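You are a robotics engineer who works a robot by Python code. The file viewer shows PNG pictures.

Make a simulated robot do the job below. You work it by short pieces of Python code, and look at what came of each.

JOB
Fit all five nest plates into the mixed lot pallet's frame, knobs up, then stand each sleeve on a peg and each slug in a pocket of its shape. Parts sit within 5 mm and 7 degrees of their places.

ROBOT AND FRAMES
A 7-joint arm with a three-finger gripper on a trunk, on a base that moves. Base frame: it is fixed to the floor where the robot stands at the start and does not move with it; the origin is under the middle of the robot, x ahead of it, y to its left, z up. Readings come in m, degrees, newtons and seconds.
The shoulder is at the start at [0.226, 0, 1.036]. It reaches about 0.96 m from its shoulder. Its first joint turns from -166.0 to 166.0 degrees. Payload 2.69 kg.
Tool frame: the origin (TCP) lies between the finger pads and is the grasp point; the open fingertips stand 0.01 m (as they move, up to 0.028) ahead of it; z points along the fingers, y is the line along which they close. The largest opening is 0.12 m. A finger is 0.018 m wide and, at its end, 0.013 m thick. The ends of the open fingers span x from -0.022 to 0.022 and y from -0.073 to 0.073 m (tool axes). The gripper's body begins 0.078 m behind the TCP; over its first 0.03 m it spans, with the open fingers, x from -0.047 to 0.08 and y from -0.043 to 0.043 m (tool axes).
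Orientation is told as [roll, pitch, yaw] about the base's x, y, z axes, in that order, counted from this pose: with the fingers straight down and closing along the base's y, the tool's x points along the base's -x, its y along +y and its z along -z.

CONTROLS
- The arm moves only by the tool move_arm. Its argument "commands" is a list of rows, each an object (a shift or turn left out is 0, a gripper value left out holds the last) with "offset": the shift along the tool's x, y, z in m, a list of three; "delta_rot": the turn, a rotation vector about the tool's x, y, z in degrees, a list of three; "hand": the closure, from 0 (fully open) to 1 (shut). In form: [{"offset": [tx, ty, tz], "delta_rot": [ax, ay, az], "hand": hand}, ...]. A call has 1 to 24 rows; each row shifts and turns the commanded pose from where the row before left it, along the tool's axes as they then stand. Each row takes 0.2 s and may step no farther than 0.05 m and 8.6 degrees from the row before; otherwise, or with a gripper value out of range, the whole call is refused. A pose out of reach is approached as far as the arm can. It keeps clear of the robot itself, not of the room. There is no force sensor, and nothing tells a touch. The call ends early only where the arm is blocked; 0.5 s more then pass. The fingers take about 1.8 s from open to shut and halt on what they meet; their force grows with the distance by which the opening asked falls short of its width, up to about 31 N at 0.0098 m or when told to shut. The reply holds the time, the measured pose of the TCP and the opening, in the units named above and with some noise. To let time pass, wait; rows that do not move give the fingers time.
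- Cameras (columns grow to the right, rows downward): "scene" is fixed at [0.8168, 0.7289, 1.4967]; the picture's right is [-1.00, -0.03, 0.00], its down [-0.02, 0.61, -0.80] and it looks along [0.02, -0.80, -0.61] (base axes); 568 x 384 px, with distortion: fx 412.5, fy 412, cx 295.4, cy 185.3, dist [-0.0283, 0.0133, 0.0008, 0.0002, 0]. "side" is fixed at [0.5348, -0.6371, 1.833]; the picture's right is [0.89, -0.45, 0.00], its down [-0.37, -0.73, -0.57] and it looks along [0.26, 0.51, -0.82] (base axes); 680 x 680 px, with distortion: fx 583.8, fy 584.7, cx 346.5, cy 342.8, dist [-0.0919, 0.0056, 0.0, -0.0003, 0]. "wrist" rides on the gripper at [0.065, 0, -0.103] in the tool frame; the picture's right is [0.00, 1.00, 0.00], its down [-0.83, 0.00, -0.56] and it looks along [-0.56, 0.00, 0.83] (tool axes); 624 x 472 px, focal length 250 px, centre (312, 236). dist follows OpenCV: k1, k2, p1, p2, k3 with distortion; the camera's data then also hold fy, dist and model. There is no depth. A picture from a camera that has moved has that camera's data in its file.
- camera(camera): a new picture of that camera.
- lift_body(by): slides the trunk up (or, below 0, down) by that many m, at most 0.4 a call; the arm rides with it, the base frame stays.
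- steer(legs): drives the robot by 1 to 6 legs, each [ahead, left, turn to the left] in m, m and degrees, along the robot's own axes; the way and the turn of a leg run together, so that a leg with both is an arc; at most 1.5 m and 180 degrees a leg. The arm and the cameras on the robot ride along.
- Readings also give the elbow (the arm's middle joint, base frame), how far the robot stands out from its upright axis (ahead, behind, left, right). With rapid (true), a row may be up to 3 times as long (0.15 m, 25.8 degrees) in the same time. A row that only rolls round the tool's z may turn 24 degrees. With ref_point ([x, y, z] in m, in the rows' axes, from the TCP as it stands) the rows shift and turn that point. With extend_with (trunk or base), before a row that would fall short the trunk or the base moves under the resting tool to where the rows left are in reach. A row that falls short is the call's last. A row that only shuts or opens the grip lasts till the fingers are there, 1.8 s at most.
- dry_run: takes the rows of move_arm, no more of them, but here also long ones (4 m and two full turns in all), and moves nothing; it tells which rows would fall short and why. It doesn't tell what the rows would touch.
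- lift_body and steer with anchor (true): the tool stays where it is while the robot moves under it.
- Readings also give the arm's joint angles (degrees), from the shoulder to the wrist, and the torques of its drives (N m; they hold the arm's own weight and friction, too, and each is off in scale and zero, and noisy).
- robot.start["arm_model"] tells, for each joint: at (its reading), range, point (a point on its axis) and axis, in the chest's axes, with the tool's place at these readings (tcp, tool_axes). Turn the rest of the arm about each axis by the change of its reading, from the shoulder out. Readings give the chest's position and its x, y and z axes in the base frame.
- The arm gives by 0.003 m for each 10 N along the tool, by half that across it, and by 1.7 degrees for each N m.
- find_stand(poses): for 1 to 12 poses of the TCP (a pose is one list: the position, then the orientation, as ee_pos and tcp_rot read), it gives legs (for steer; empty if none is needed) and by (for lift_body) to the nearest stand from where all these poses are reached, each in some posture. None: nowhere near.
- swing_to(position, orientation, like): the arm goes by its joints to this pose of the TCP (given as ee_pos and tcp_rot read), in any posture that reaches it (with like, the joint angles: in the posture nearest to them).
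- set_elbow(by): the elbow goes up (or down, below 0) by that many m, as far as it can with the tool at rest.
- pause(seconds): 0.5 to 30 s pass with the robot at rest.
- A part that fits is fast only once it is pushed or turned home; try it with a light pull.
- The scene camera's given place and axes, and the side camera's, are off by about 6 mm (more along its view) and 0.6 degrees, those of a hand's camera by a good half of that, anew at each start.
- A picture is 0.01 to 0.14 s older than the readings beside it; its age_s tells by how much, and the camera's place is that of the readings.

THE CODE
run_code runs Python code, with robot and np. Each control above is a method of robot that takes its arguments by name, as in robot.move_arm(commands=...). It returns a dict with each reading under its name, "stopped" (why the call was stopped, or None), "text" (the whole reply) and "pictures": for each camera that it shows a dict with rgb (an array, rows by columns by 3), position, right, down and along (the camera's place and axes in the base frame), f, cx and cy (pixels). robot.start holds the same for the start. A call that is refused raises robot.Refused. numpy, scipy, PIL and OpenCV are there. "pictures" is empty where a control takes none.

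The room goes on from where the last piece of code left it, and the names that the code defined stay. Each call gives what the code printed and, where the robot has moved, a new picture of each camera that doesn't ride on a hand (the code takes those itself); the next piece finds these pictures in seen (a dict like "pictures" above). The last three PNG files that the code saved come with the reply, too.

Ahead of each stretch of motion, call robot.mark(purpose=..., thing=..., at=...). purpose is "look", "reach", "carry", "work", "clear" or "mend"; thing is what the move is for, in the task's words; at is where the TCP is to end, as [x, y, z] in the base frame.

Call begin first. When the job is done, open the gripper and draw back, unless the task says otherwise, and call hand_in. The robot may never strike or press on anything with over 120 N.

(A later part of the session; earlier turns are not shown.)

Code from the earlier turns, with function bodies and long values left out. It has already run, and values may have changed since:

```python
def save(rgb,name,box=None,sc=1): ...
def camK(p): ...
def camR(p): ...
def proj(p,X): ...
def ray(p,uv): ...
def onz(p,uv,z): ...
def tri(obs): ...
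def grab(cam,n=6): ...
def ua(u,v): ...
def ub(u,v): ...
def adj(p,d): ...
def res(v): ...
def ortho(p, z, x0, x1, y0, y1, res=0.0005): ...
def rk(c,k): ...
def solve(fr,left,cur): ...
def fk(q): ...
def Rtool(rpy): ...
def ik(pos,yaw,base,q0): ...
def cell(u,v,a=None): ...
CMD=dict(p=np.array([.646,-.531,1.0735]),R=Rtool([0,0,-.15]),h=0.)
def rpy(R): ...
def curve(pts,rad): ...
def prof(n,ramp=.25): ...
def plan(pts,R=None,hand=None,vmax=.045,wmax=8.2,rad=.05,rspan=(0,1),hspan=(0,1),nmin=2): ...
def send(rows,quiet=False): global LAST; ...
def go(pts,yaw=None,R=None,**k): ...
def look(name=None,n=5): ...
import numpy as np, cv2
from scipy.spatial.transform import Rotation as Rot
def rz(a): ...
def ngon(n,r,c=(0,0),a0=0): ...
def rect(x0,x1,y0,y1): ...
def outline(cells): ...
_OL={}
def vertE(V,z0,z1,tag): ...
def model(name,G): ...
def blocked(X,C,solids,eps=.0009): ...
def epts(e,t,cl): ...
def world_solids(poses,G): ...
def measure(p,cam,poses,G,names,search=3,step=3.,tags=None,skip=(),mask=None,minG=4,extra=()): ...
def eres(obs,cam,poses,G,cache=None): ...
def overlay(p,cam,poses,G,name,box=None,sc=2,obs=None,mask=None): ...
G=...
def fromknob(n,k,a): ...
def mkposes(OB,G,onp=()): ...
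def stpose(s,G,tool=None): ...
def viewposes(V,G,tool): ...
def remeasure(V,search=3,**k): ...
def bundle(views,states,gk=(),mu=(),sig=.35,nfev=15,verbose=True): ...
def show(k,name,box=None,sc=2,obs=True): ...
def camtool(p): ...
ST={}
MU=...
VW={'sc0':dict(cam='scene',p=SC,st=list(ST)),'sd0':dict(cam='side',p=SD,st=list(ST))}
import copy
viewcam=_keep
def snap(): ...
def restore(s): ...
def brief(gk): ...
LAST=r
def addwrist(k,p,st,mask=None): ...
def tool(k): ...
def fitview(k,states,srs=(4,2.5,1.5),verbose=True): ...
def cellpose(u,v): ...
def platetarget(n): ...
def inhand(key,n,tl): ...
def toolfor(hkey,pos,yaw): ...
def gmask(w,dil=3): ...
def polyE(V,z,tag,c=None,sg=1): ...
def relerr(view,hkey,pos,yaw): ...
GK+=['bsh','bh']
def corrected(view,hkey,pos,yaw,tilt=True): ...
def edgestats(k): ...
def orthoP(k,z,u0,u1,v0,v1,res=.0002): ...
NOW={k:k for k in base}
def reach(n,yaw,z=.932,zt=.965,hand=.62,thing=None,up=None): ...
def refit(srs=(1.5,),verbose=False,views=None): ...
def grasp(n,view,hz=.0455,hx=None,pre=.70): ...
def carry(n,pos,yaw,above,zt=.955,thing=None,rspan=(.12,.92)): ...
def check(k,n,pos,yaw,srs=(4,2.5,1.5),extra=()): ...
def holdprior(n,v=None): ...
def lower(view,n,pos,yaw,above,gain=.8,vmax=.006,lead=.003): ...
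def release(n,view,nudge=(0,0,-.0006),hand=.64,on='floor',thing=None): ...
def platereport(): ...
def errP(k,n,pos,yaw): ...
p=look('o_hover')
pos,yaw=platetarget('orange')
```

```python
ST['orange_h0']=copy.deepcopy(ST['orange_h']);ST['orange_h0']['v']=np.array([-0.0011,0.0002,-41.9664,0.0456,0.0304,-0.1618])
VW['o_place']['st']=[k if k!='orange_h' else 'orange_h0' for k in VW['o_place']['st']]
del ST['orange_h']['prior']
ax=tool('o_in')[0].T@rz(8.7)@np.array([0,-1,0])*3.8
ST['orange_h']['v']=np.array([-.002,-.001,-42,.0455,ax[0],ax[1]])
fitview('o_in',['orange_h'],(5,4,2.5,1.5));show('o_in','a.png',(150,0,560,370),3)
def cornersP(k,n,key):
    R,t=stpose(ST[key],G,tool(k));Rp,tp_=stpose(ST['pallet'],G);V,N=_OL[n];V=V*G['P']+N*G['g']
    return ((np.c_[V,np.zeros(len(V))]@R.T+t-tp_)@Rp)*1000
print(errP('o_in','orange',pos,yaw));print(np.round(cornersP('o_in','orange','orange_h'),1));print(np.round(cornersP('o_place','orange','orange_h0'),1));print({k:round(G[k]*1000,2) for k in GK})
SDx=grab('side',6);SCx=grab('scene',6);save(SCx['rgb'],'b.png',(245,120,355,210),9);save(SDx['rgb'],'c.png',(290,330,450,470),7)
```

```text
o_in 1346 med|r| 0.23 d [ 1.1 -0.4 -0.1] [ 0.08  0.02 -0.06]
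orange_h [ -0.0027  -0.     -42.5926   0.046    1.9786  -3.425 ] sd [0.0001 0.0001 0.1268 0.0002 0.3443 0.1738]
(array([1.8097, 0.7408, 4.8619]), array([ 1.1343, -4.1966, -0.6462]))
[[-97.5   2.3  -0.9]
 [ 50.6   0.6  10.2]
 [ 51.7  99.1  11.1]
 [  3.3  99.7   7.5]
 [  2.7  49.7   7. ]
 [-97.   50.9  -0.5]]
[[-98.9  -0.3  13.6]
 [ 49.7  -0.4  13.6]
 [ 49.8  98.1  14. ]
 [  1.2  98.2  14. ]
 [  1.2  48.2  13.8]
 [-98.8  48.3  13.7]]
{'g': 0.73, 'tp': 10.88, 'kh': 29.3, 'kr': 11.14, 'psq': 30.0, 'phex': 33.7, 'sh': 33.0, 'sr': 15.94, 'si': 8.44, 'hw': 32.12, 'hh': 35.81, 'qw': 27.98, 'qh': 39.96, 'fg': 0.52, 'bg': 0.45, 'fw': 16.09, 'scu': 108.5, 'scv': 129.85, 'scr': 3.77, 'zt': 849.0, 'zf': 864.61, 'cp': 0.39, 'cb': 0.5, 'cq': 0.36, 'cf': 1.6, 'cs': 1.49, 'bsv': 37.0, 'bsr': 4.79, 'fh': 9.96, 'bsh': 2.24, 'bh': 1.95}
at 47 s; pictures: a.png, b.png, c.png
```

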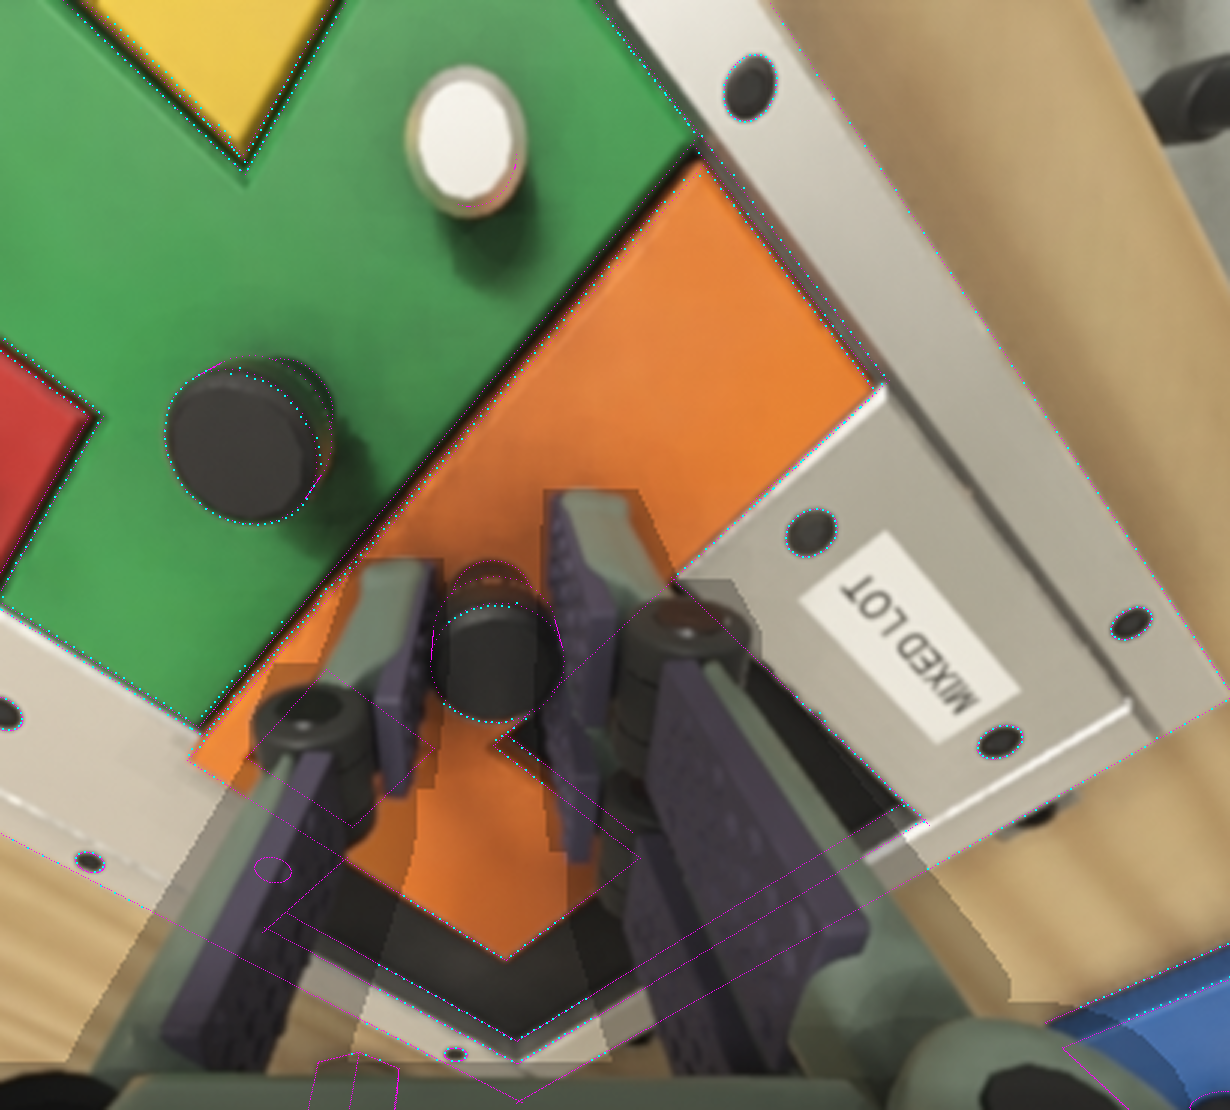

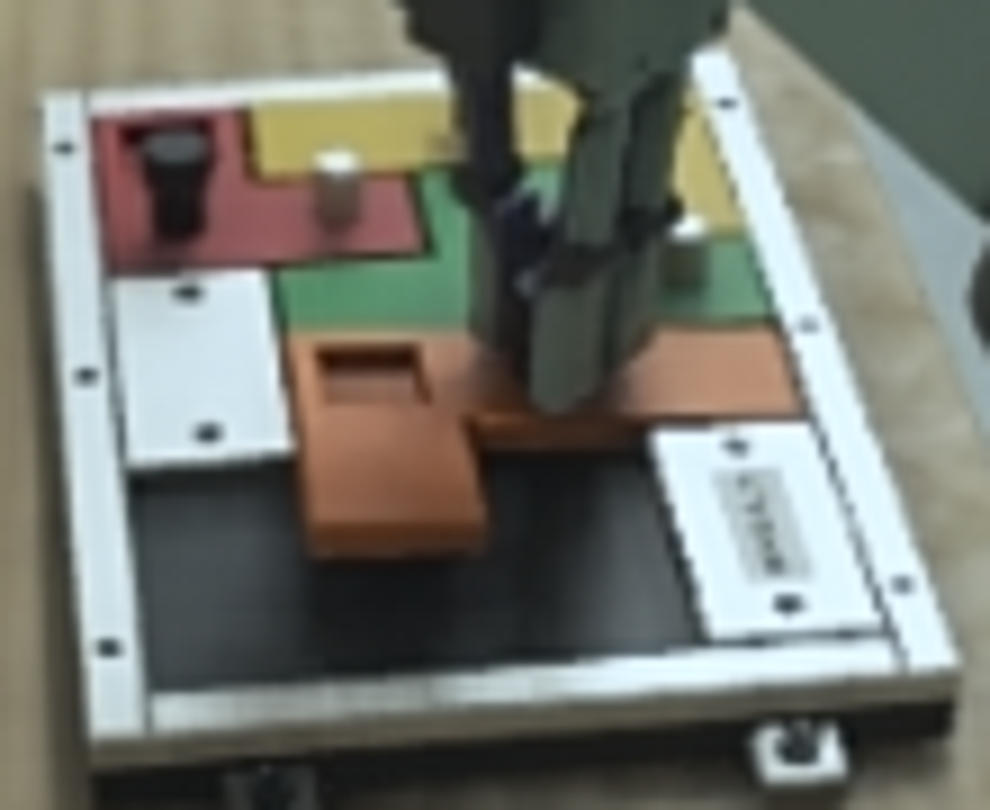

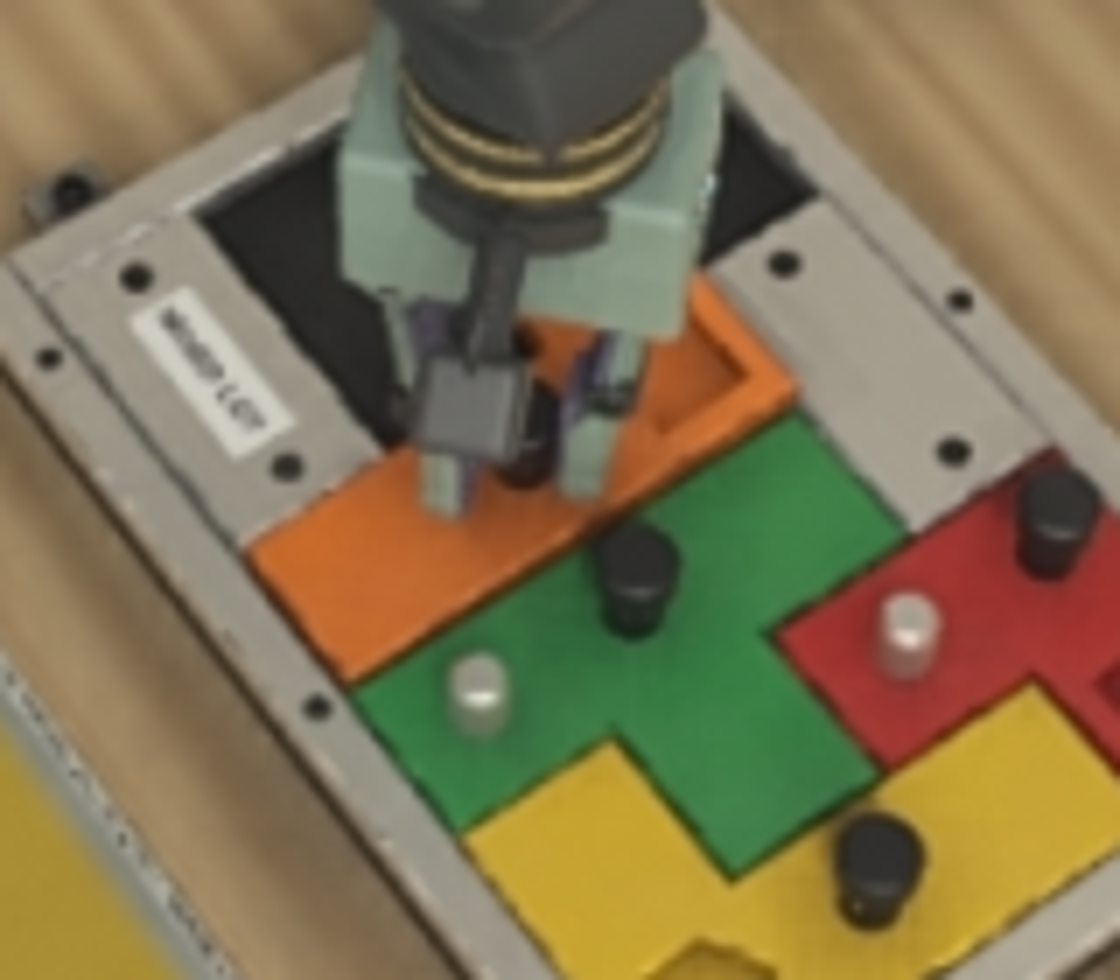

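```python
robot.mark(purpose='mend',thing='orange nest plate',at=[0.813,-0.159,0.910])
def toposes(poses,off=(.0002,0,.0008)):
    rows=[];p=CMD['p'];Rc=CMD['R']
    for Rn,pn in poses:
        pn=pn-np.array(off)
        rows.append(dict(offset=(Rc.T@(pn-p)).tolist(),delta_rot=Rot.from_matrix(Rc.T@Rn).as_rotvec(degrees=True).tolist()));p=pn;Rc=Rn
    return rows
def toolR(hkey,R,t):
    Rh,th=stpose(ST[hkey],G,(np.eye(3),np.zeros(3)));Rt=R@Rh.T;return Rt,t-Rt@th
Rn,tn=stpose(ST['orange_h'],G,tool('o_in'))
tA=tn+rz(8.7)@[-.0021,-.0006,.0010];RA=rz(.4)@Rn
rows=toposes([toolR('orange_h',RA,tA)]);print(rows)
send(rows+[{}])
ST['orange_h1']=copy.deepcopy(ST['orange_h']);VW['o_in']['st']=[k if k!='orange_h' else 'orange_h1' for k in VW['o_in']['st']]
check('o_in2','orange',pos,yaw,(3,2.5,1.5));print(np.round(cornersP('o_in2','orange','orange_h'),1));show('o_in2','a.png',(150,0,560,370),3)
```

```text
[{'offset': [0.0020279455335686374, 0.0010752422042420715, -0.004448022274071244], 'delta_rot': [0.5674686464892675, -0.09986266918316992, -0.2839151477318614]}]
n 2 cmd [ 0.8109 -0.1596  0.9156] [-0.57 -0.1  51.05] | ee [0.8098, -0.1598, 0.9161] [-0.6, 0.1, 51.1] grip 0.0217 
   q [-67.4, 107.0, 72.6, 139.5, 66.3, 87.4, 54.3] tau [-1.21, 12.41, -6.24, -6.04, 0.16, 0.14, 0.0] elbow [0.681, 0.1826, 1.1469] t 47.5
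o_in2 1226 med|r| 0.58 d [0.4 0.4 0.2] [-0.05 -0.16 -0.12]
orange_h [ -0.0027  -0.0001 -42.6105   0.0459   2.0442  -3.4511] sd [0.0001 0.0001 0.1278 0.0002 0.3466 0.1743]
error mm (pallet axes) [-1.4   1.4   5.76] deg [ 0.94 -4.35 -0.26]
[[-100.6    2.5   -0.1]
 [  47.5    1.8   11.4]
 [  48.   100.3   11.9]
 [  -0.4  100.6    8.1]
 [  -0.7   50.6    7.9]
 [-100.3   51.     0.1]]
at 47 s; pictures: scene, side, a.png
```

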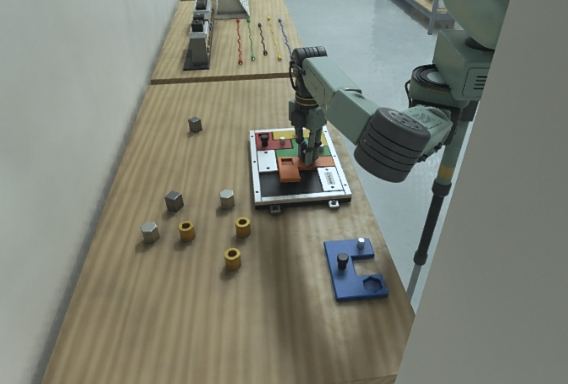

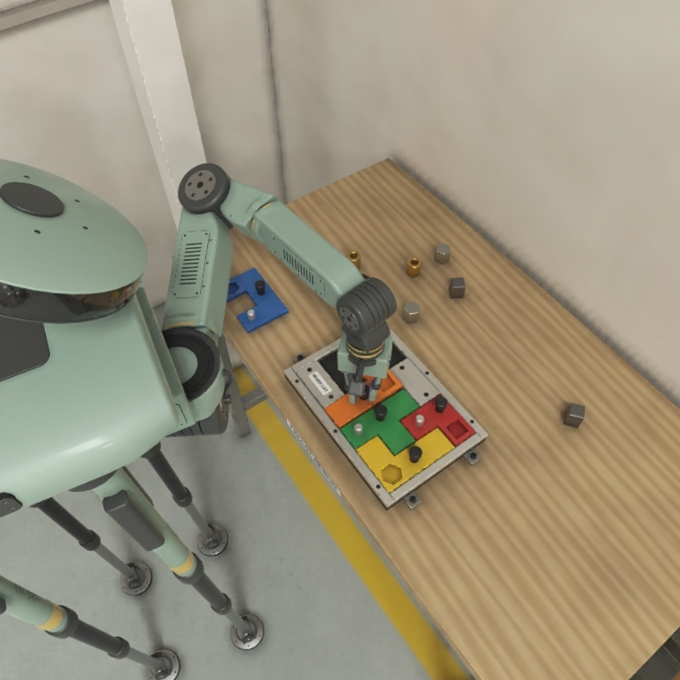

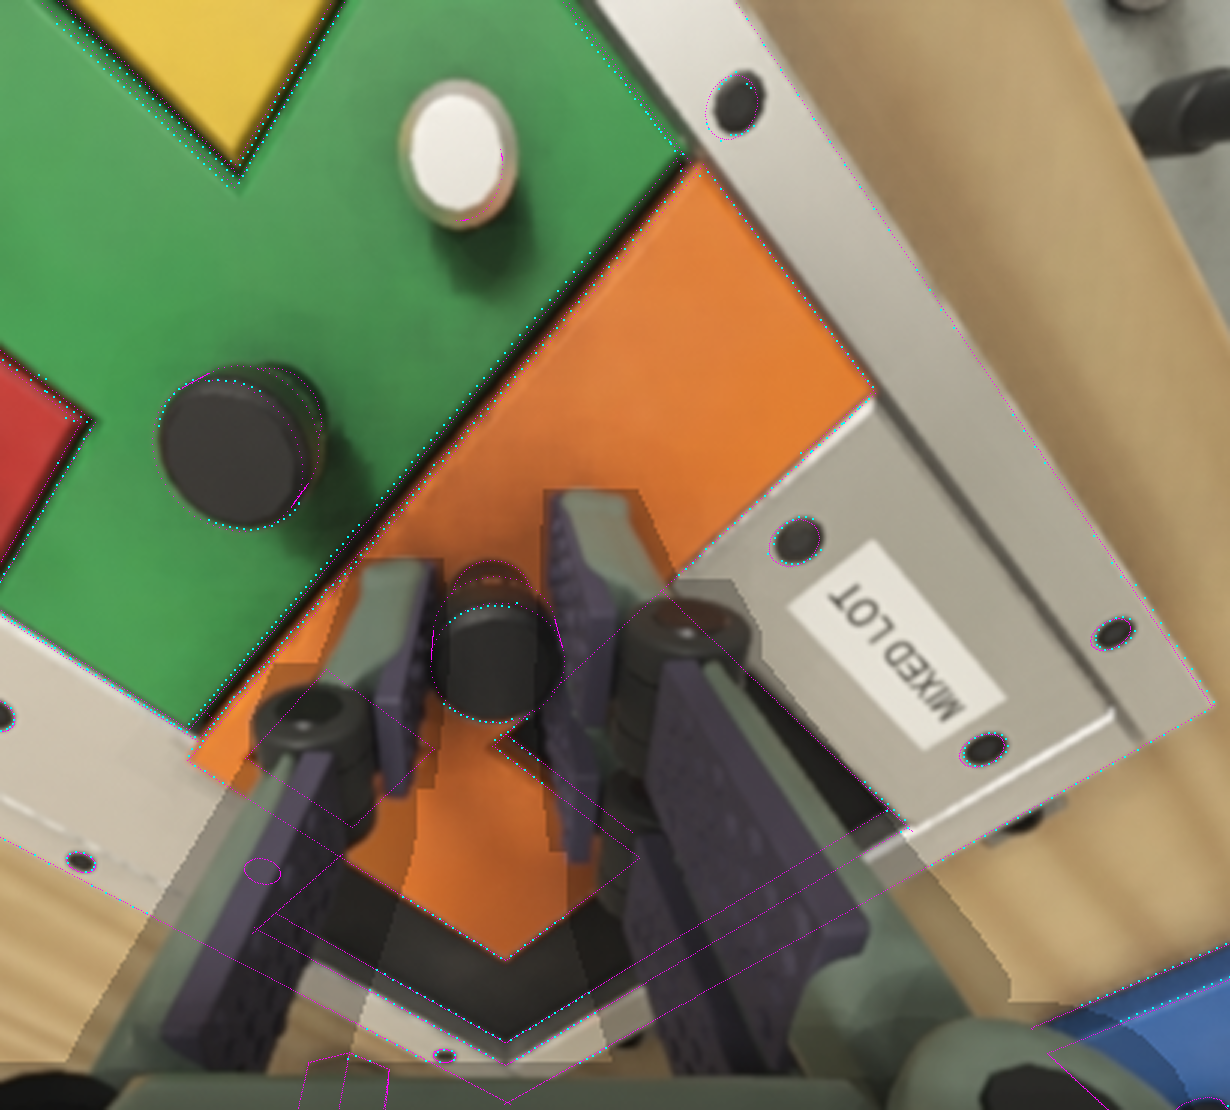

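```python
def fitview(k,states,srs=(4,2.5,1.5),verbose=True):
    V=VW[k];best=None;s0={s:ST[s]['v'].copy() for s in states}
    for start in range(2):
        V['d']=np.zeros(6)
        for s in states: ST[s]['v']=s0[s].copy()
        if start==1:
            ign=V.get('ign',());V['ign']=list(ign)+[ST[s]['n'] for s in states]
            for sr in(4,3):
                remeasure(V,sr,tags=('screw','fout','knob','sin'))
                if V['obs']: bundle([k],[],verbose=False,sig=.4)
            V['ign']=ign
        for sr in(srs if start==0 else srs[1:] or srs):
            remeasure(V,sr);sd=bundle([k],states,verbose=False,sig=.35 if sr<3 else .6)
        cam,tl=viewcam(V,MU);r=eres(V['obs'],cam,viewposes(V,G,tl),G);score=np.exp(-(r/.5)**2).sum()
        if best is None or score>best[0]: best=(score,V['d'].copy(),{s:ST[s]['v'].copy() for s in states},V['obs'],np.median(np.abs(r)),sd)
    V['d']=best[1];V['obs']=best[3]
    for s in states: ST[s]['v']=best[2][s]
    if verbose: print(k,'med|r| %.2f'%best[4],'d',np.round(V['d'][:3]*1000,1),np.round(np.degrees(V['d'][3:]),2),{s:ST[s]['v'] for s in states})
    return best[5]
fitview('o_in2',['orange_h'],(3,2,1.5));print(errP('o_in2','orange',pos,yaw));print(np.round(cornersP('o_in2','orange','orange_h'),1));show('o_in2','a.png',(150,0,560,370),3)
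```

```text
o_in2 med|r| 0.24 d [ 1.6  0.2 -0.2] [ 0.08  0.01 -0.01] {'orange_h': array([ -0.0027,  -0.0001, -42.61  ,   0.0459,   2.0503,  -3.4493])}
(array([-0.4062,  1.1503,  5.3442]), array([ 1.0561, -4.1921, -0.1448]))
[[-99.5   2.1  -0.4]
 [ 48.6   1.7  10.7]
 [ 48.8 100.2  11.5]
 [  0.4 100.3   7.8]
 [  0.3  50.4   7.4]
 [-99.4  50.6  -0.1]]
at 47 s; pictures: a.png
```

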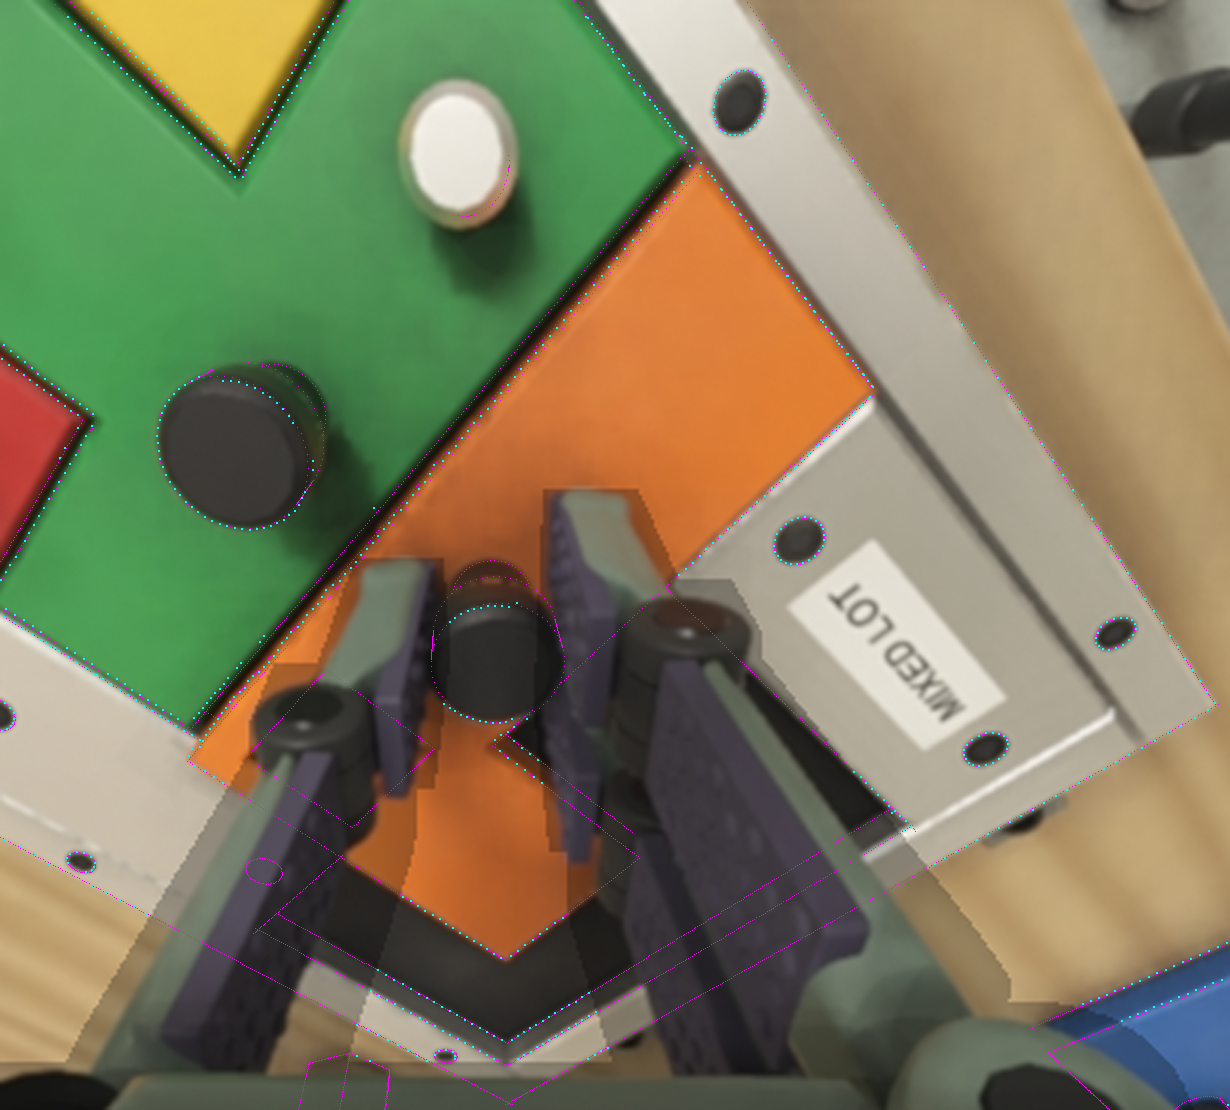

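```python
Rn,tn=stpose(ST['orange_h'],G,tool('o_in2'));tl=tool('o_in2');off=tl[1]-CMD['p'];print(off)
tB=pos+rz(8.7)@[-.0004,.0002,0];RB=rz(yaw);rv=Rot.from_matrix(RB@Rn.T).as_rotvec()
poses=[toolR('orange_h',Rot.from_rotvec(rv*s).as_matrix()@Rn,tn+(tB-tn)*s) for s in(.2,.5,.8,1)]
send(toposes(poses,off=off*[.7,.7,1])+[{}])
ST['orange_h2']=copy.deepcopy(ST['orange_h']);VW['o_in2']['st']=[k if k!='orange_h' else 'orange_h2' for k in VW['o_in2']['st']]
check('o_in3','orange',pos,yaw,(3,2.5,1.5));print(np.round(cornersP('o_in3','orange','orange_h'),1));show('o_in3','a.png',(150,0,560,370),3)
```

```text
[-0.      0.0011  0.0002]
n 5 cmd [ 0.8145 -0.1593  0.9104] [ 2.05  3.45 51.39] | ee [0.816, -0.1587, 0.9114] [2.0, 3.3, 51.2] grip 0.0217 
   q [-66.0, 105.9, 74.9, 136.4, 64.4, 88.4, 56.5] tau [-1.77, 12.28, -6.94, -5.33, 0.09, 0.09, -0.01] elbow [0.6906, 0.1793, 1.1412] t 48.5
o_in3 med|r| 0.24 d [-0.1 -0.2 -0.2] [ 0.06  0.06 -0.04] {'orange_h': array([ -0.0031,   0.0002, -42.6246,   0.0454,   1.7668,  -2.8657])}
error mm (pallet axes) [ 0.69 -0.07  1.24] deg [-0.13  0.53 -0.21]
[[-98.7   0.9   2. ]
 [ 49.9   0.4   0.6]
 [ 50.2  98.9   0.5]
 [  1.7  99.1   0.9]
 [  1.5  49.1   1. ]
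 [-98.5  49.5   1.9]]
at 49 s; pictures: scene, side, a.png
```

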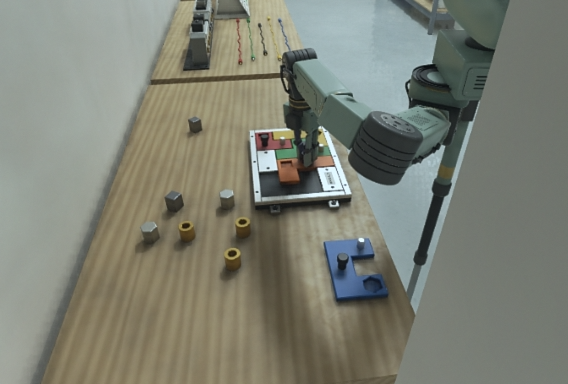

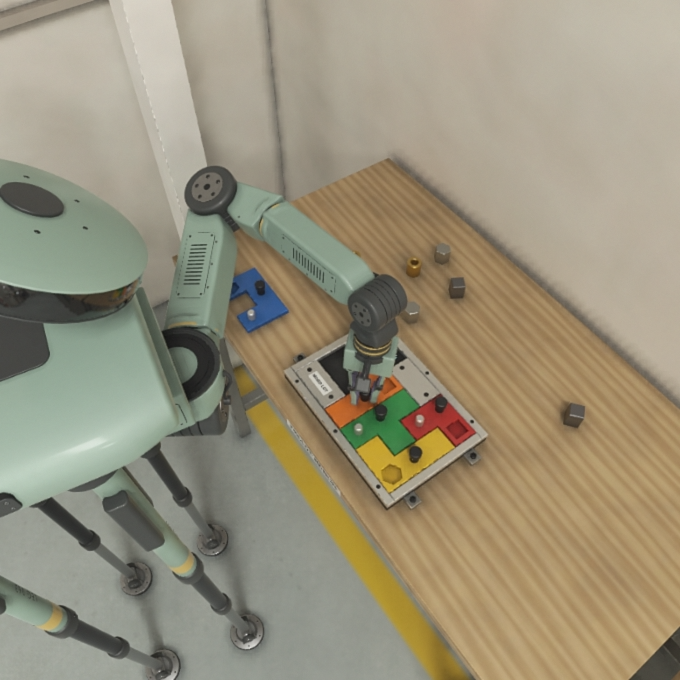

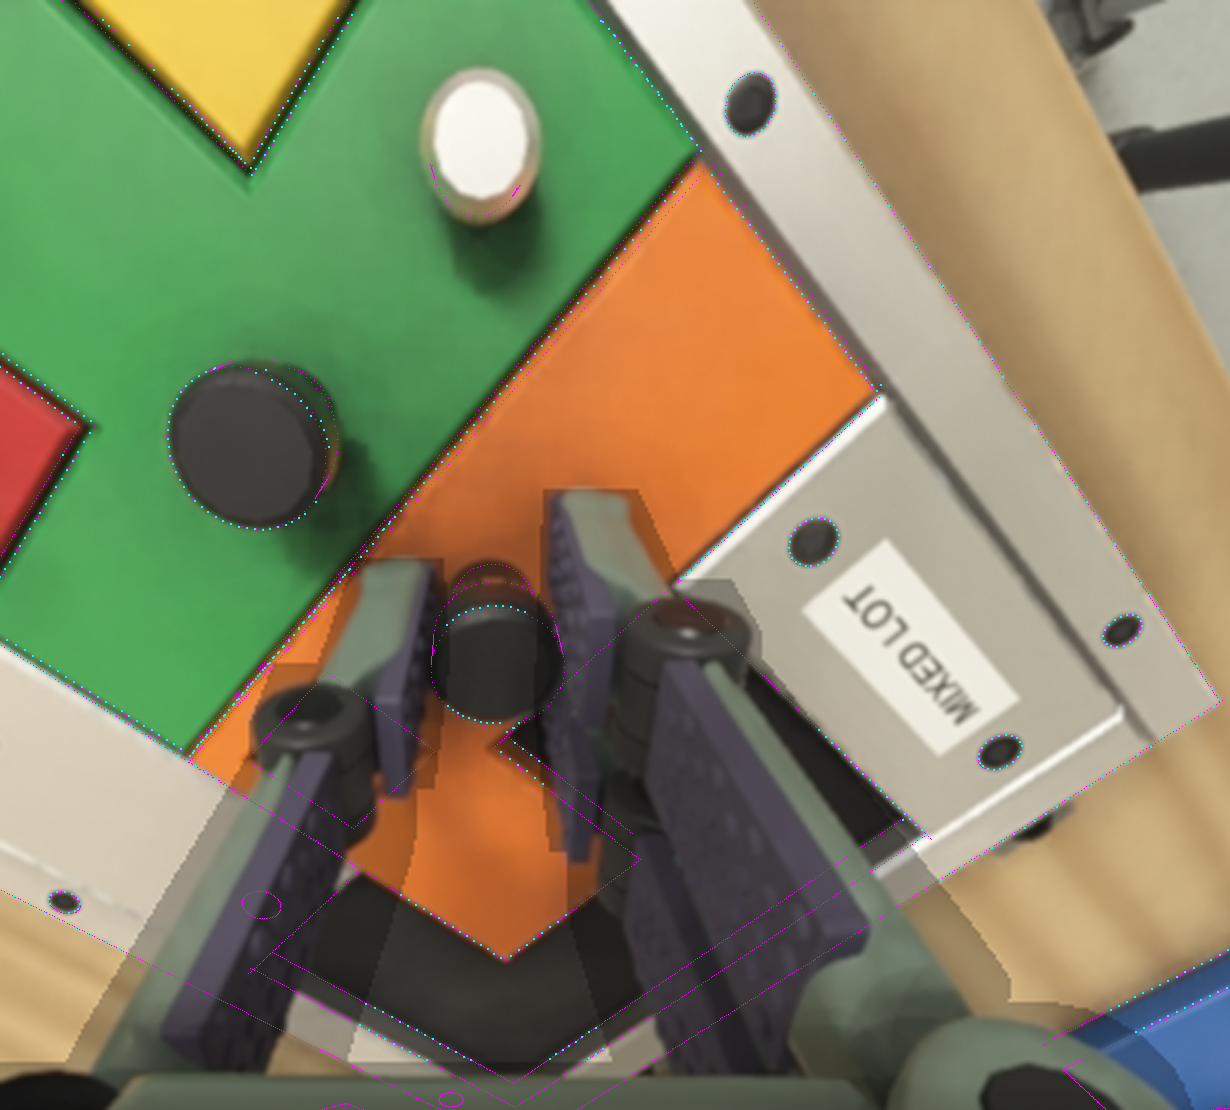

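```python
release('orange','o_in3',(-.0006,-.0001,-.0011),hand=.67);platereport();show('orange_rel','b.png',(150,0,560,370),3)
reach('blue',35)
p=look('b_hover');addwrist('b_hover',p,list(NOW.values()),gmask(LAST['grip_width']));fitview('b_hover',['blue'],(4,2.5,1.5));show('b_hover','a.png',obs=False)
```

```text
n 1 cmd [ 0.8139 -0.1595  0.9093] [ 2.05  3.45 51.39] | ee [0.8133, -0.1603, 0.9093] [2.0, 3.5, 51.4] grip 0.0397 
   q [-66.0, 105.7, 75.1, 136.6, 64.5, 88.2, 56.3] tau [-1.16, 12.66, -5.93, -5.46, -0.06, 0.23, 0.03] elbow [0.6888, 0.1788, 1.1409] t 49.9
orange_rel med|r| 0.29 d [ 0.6  0.4 -0.1] [ 0.02  0.02 -0.09] {'orange_f': array([ 0.8134, -0.1586,  8.391 ])}
orange [-0.33 -0.77] -0.32
yellow [-1.26 -0.63] -0.21
green [-0.48 -0.5 ] 0.03
red [ 0.17 -0.54] 0.33
every row is in reach
n 13 cmd [0.739  0.1838 0.932 ] [ 0.  0. 35.] | ee [0.7378, 0.185, 0.9348] [0.0, 0.0, 35.2] grip 0.0456 
   q [-118.9, 102.1, 74.0, 124.4, 71.0, 96.0, 136.4] tau [-1.47, 14.54, -7.64, -4.51, 0.13, 0.14, -0.04] elbow [0.3813, 0.2039, 1.1201] t 53.0
b_hover med|r| 0.18 d [ 0.1 -0.3  0.1] [ 0.05  0.1  -0.07] {'blue': array([0.7394, 0.1838, 7.5749])}
at 53 s; pictures: scene, side, b.png, a.png
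```

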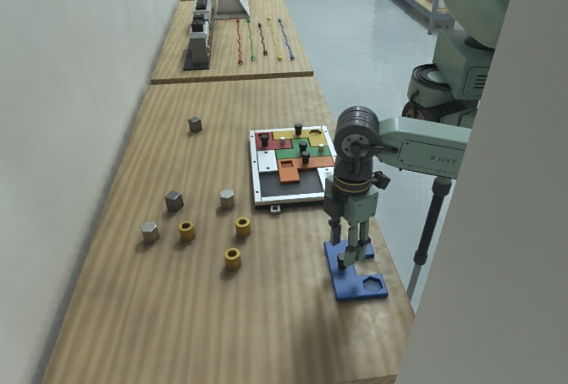

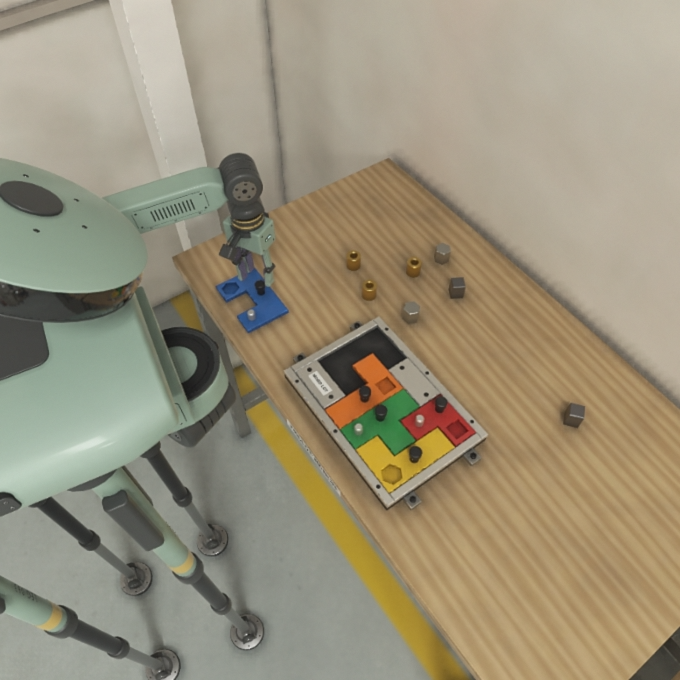

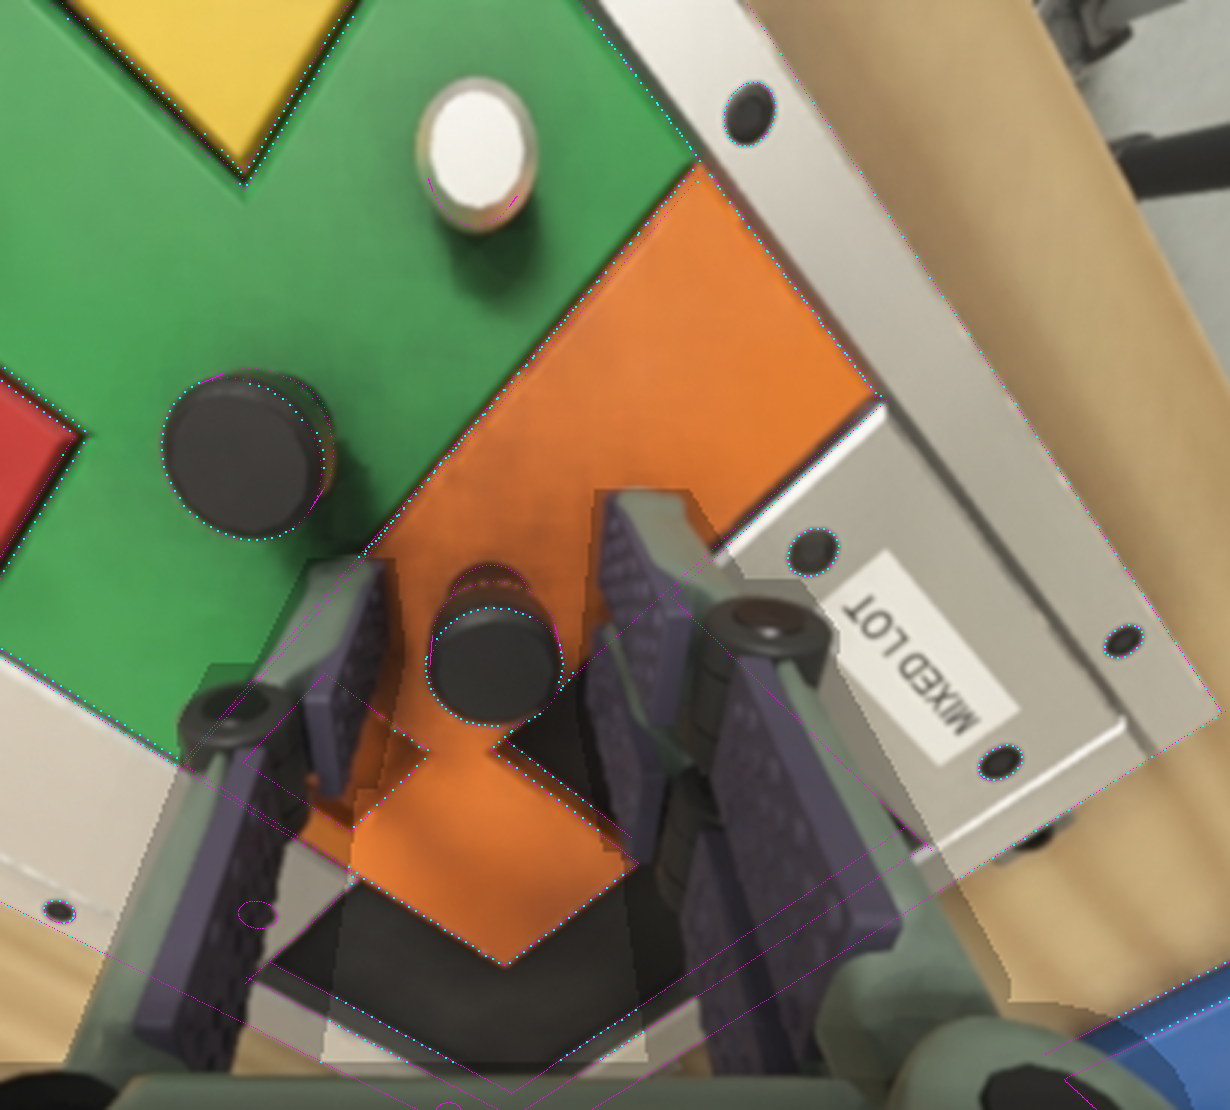

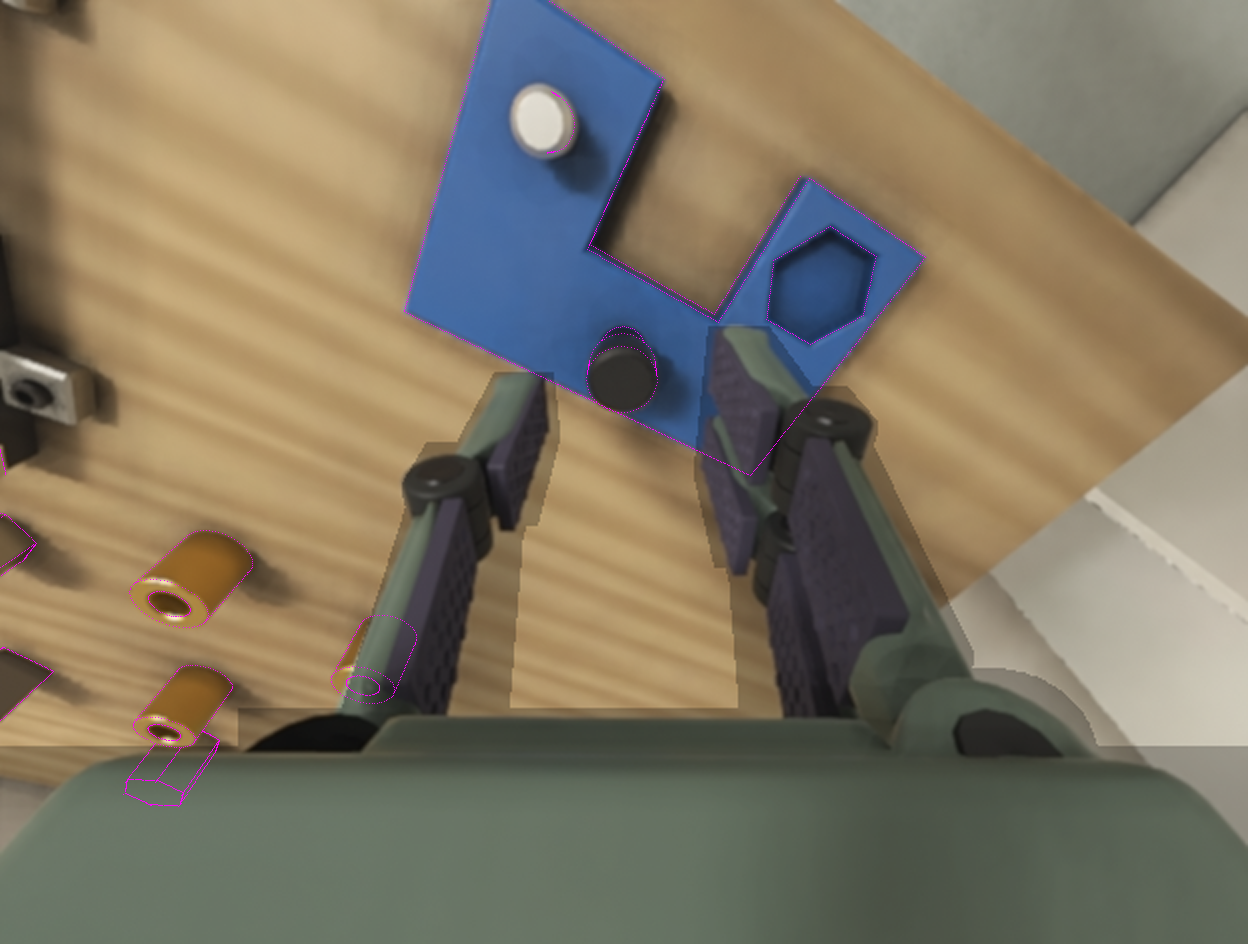

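```python
grasp('blue','b_hover');holdprior('blue')
assert .018<LAST['grip_width']<.025
pos,yaw=platetarget('blue');carry('blue',pos,yaw,.017,.965,rspan=(.12,.85))
check('b_place','blue',pos,yaw);show('b_place','a.png');print(np.round(cornersP('b_place','blue','blue_h'),1))
```

```text
shift [-0.0001 -0.0019 -0.0403]
n 4 cmd [0.7389 0.1819 0.8917] [ 0.  0. 35.] | ee [0.7394, 0.1809, 0.8926] [0.1, 0.0, 35.2] grip 0.0213 
   q [-118.6, 99.7, 79.6, 126.9, 76.0, 92.4, 135.2] tau [-1.39, 14.35, -7.63, -3.87, 0.14, 0.15, 0.02] elbow [0.3806, 0.2083, 1.1031] t 54.9
blue_grip med|r| 0.16 d [0.2 0.  0.2] [ 0.04  0.06 -0.01] {'blue_g': array([0.7403, 0.1817, 6.7444])}
{'n': 'blue', 'on': 'hand', 'v': array([ -0.0004,   0.0007, -28.4237,   0.0435,   0.    ,   0.    ])}
tool target [ 0.8487 -0.0512  0.9081] [  0.       0.     127.1391]
n 19 cmd [ 0.8487 -0.0512  0.9251] [  0.     0.   127.14] | ee [0.848, -0.0506, 0.9269] [0.1, -0.1, 127.1] grip 0.0213 
   q [-81.9, 107.7, 75.1, 131.4, 66.8, 89.1, 1.1] tau [-1.81, 12.73, -7.5, -5.5, 0.15, 0.05, 0.06] elbow [0.6001, 0.2097, 1.1505] t 58.9
b_place med|r| 0.25 d [ 0.6 -0.5  0. ] [-0.14  0.03 -0.05] {'blue_h': array([ -0.0004,   0.0008, -28.5344,   0.0435,   0.2362,  -0.0016])}
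error mm (pallet axes) [ 0.17 -0.06 18.34] deg [-0.03  0.04 -0.2 ]
[[ 99.2  50.4  18.3]
 [ 99.5 149.   18.3]
 [-49.  149.5  18.4]
 [-49.4  50.9  18.4]
 [ -0.8  50.8  18.4]
 [ -0.6 100.8  18.4]
 [ 50.8 100.6  18.3]
 [ 50.6  50.6  18.3]]
at 59 s; pictures: scene, side, a.png
```

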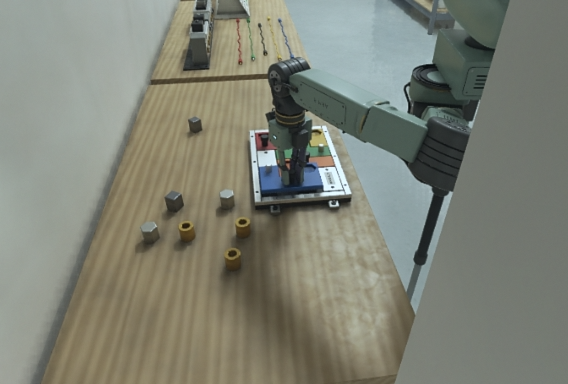

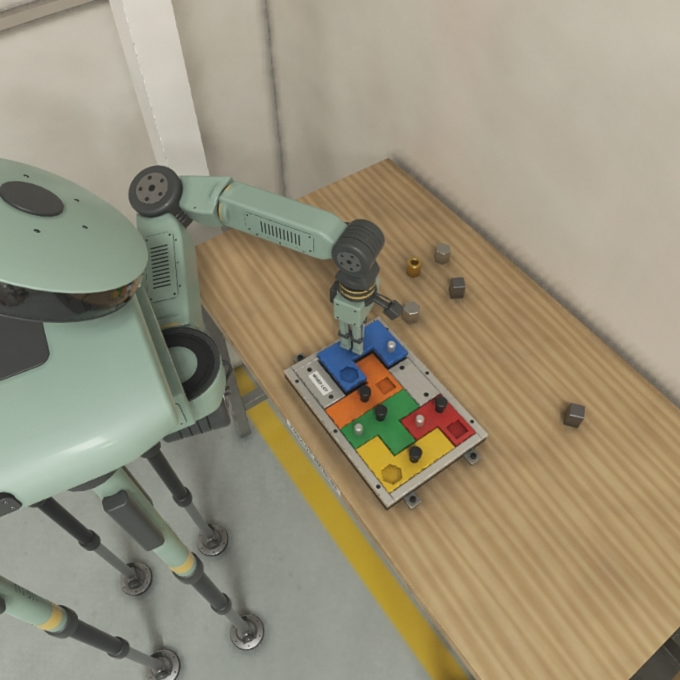

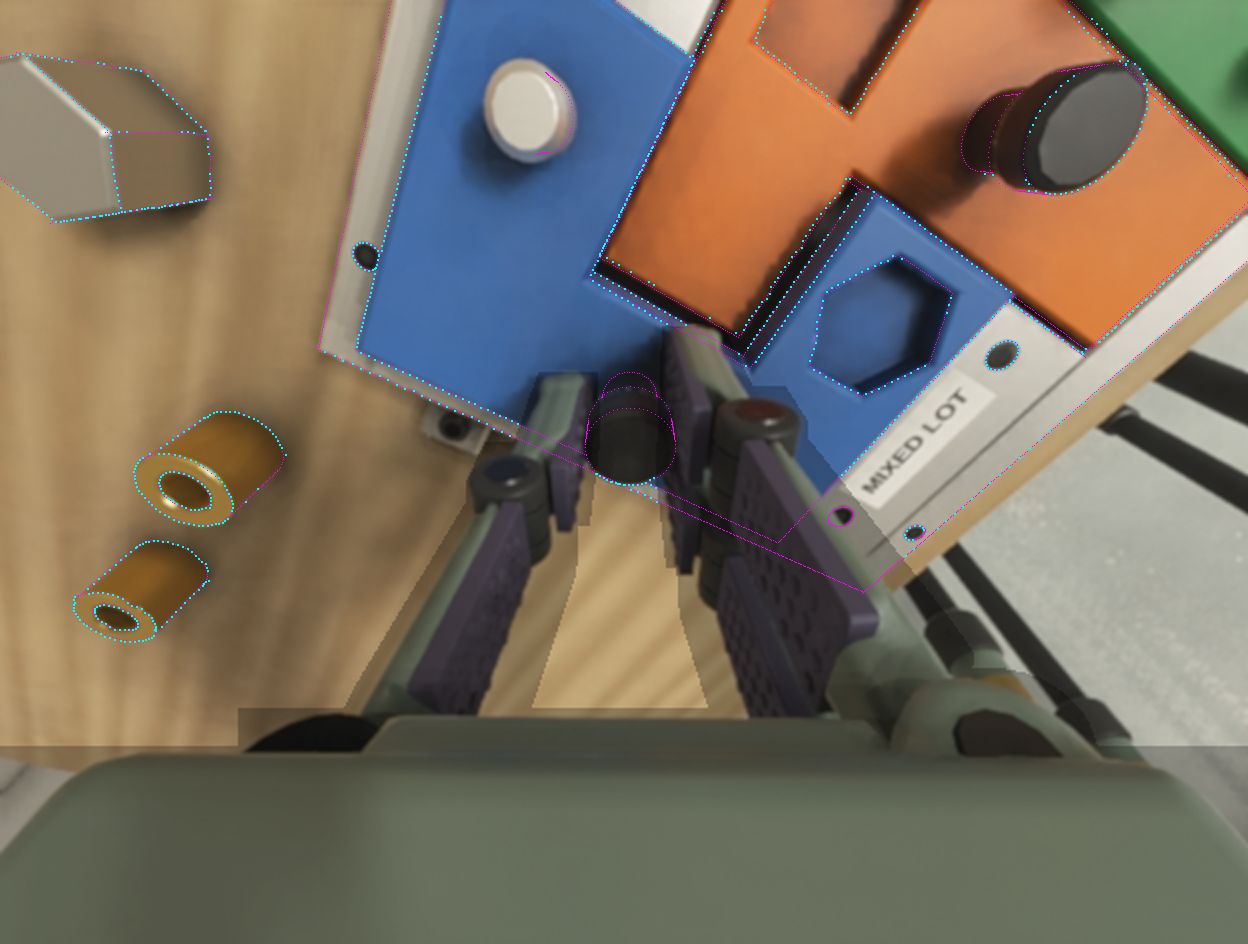

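```python
lower('b_place','blue',pos,yaw-.1,.0128,gain=.5)
check('b_place2','blue',pos,yaw,(2.5,1.5));e,a=errP('b_place2','blue',pos,yaw)
if np.abs(e[:2]).max()<.5 and abs(a[2])<.35:
    lower('b_place2','blue',pos,yaw+a[2]*.5,.007,gain=.5,vmax=.004)
    check('b_in0','blue',pos,yaw,(2.5,1.5));show('b_in0','a.png',(120,0,624,330),2.5)
```

```text
n 2 cmd [ 0.8486 -0.0512  0.9196] [  0.     0.   127.24] | ee [0.849, -0.0524, 0.9204] [0.1, -0.1, 127.0] grip 0.0213 
   q [-81.7, 107.4, 75.8, 131.7, 67.5, 88.6, 0.9] tau [-1.34, 12.79, -7.22, -5.5, 0.19, 0.01, 0.05] elbow [0.601, 0.2132, 1.1502] t 59.6
b_place2 med|r| 0.27 d [-0.   0.1  0.3] [-0.07 -0.05 -0.05] {'blue_h': array([ -0.0004,   0.0008, -28.4923,   0.0435,   0.2055,  -0.0023])}
error mm (pallet axes) [ 0.24 -0.89 12.79] deg [-0.02 -0.06 -0.24]
at 60 s; pictures: scene, side
```

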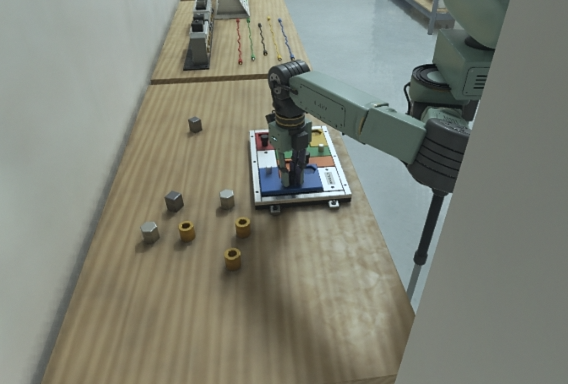

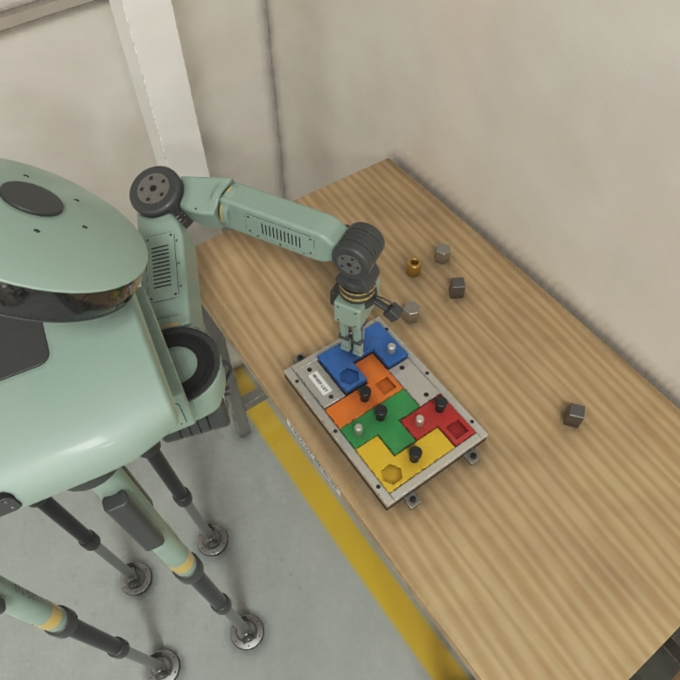

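```python
pc,Rc=corrected('b_place2','blue_h',pos+[0,0,.0085],yaw-.08,tilt=False);c=CMD['p'].copy();pc[:2]=c[:2]+.85*(pc[:2]-c[:2])
send(toposes([(Rc,np.r_[pc[:2],c[2]-.0005]),(Rc,np.r_[pc[:2],c[2]-.0022]),(Rc,pc)],off=(0,0,0))+[{}])
check('b_in0','blue',pos,yaw,(2.5,1.5));show('b_in0','a.png',(120,0,624,330),2.5)
```

```text
n 4 cmd [ 0.8483 -0.0505  0.9153] [  0.    0.  127.4] | ee [0.8487, -0.0504, 0.9167] [0.1, 0.0, 127.0] grip 0.0213 
   q [-81.9, 107.1, 76.3, 132.0, 68.1, 88.3, 1.0] tau [-2.18, 12.51, -7.02, -5.31, 0.19, 0.07, 0.06] elbow [0.6006, 0.2103, 1.1529] t 60.5
b_in0 med|r| 0.23 d [-0.5 -0.3  0.1] [-0.08  0.05 -0.01] {'blue_h': array([ -0.0004,   0.0008, -28.4414,   0.0435,   0.1693,   0.0369])}
error mm (pallet axes) [-0.34  0.39  8.81] deg [-0.12 -0.01 -0.18]
at 61 s; pictures: scene, side, a.png
```

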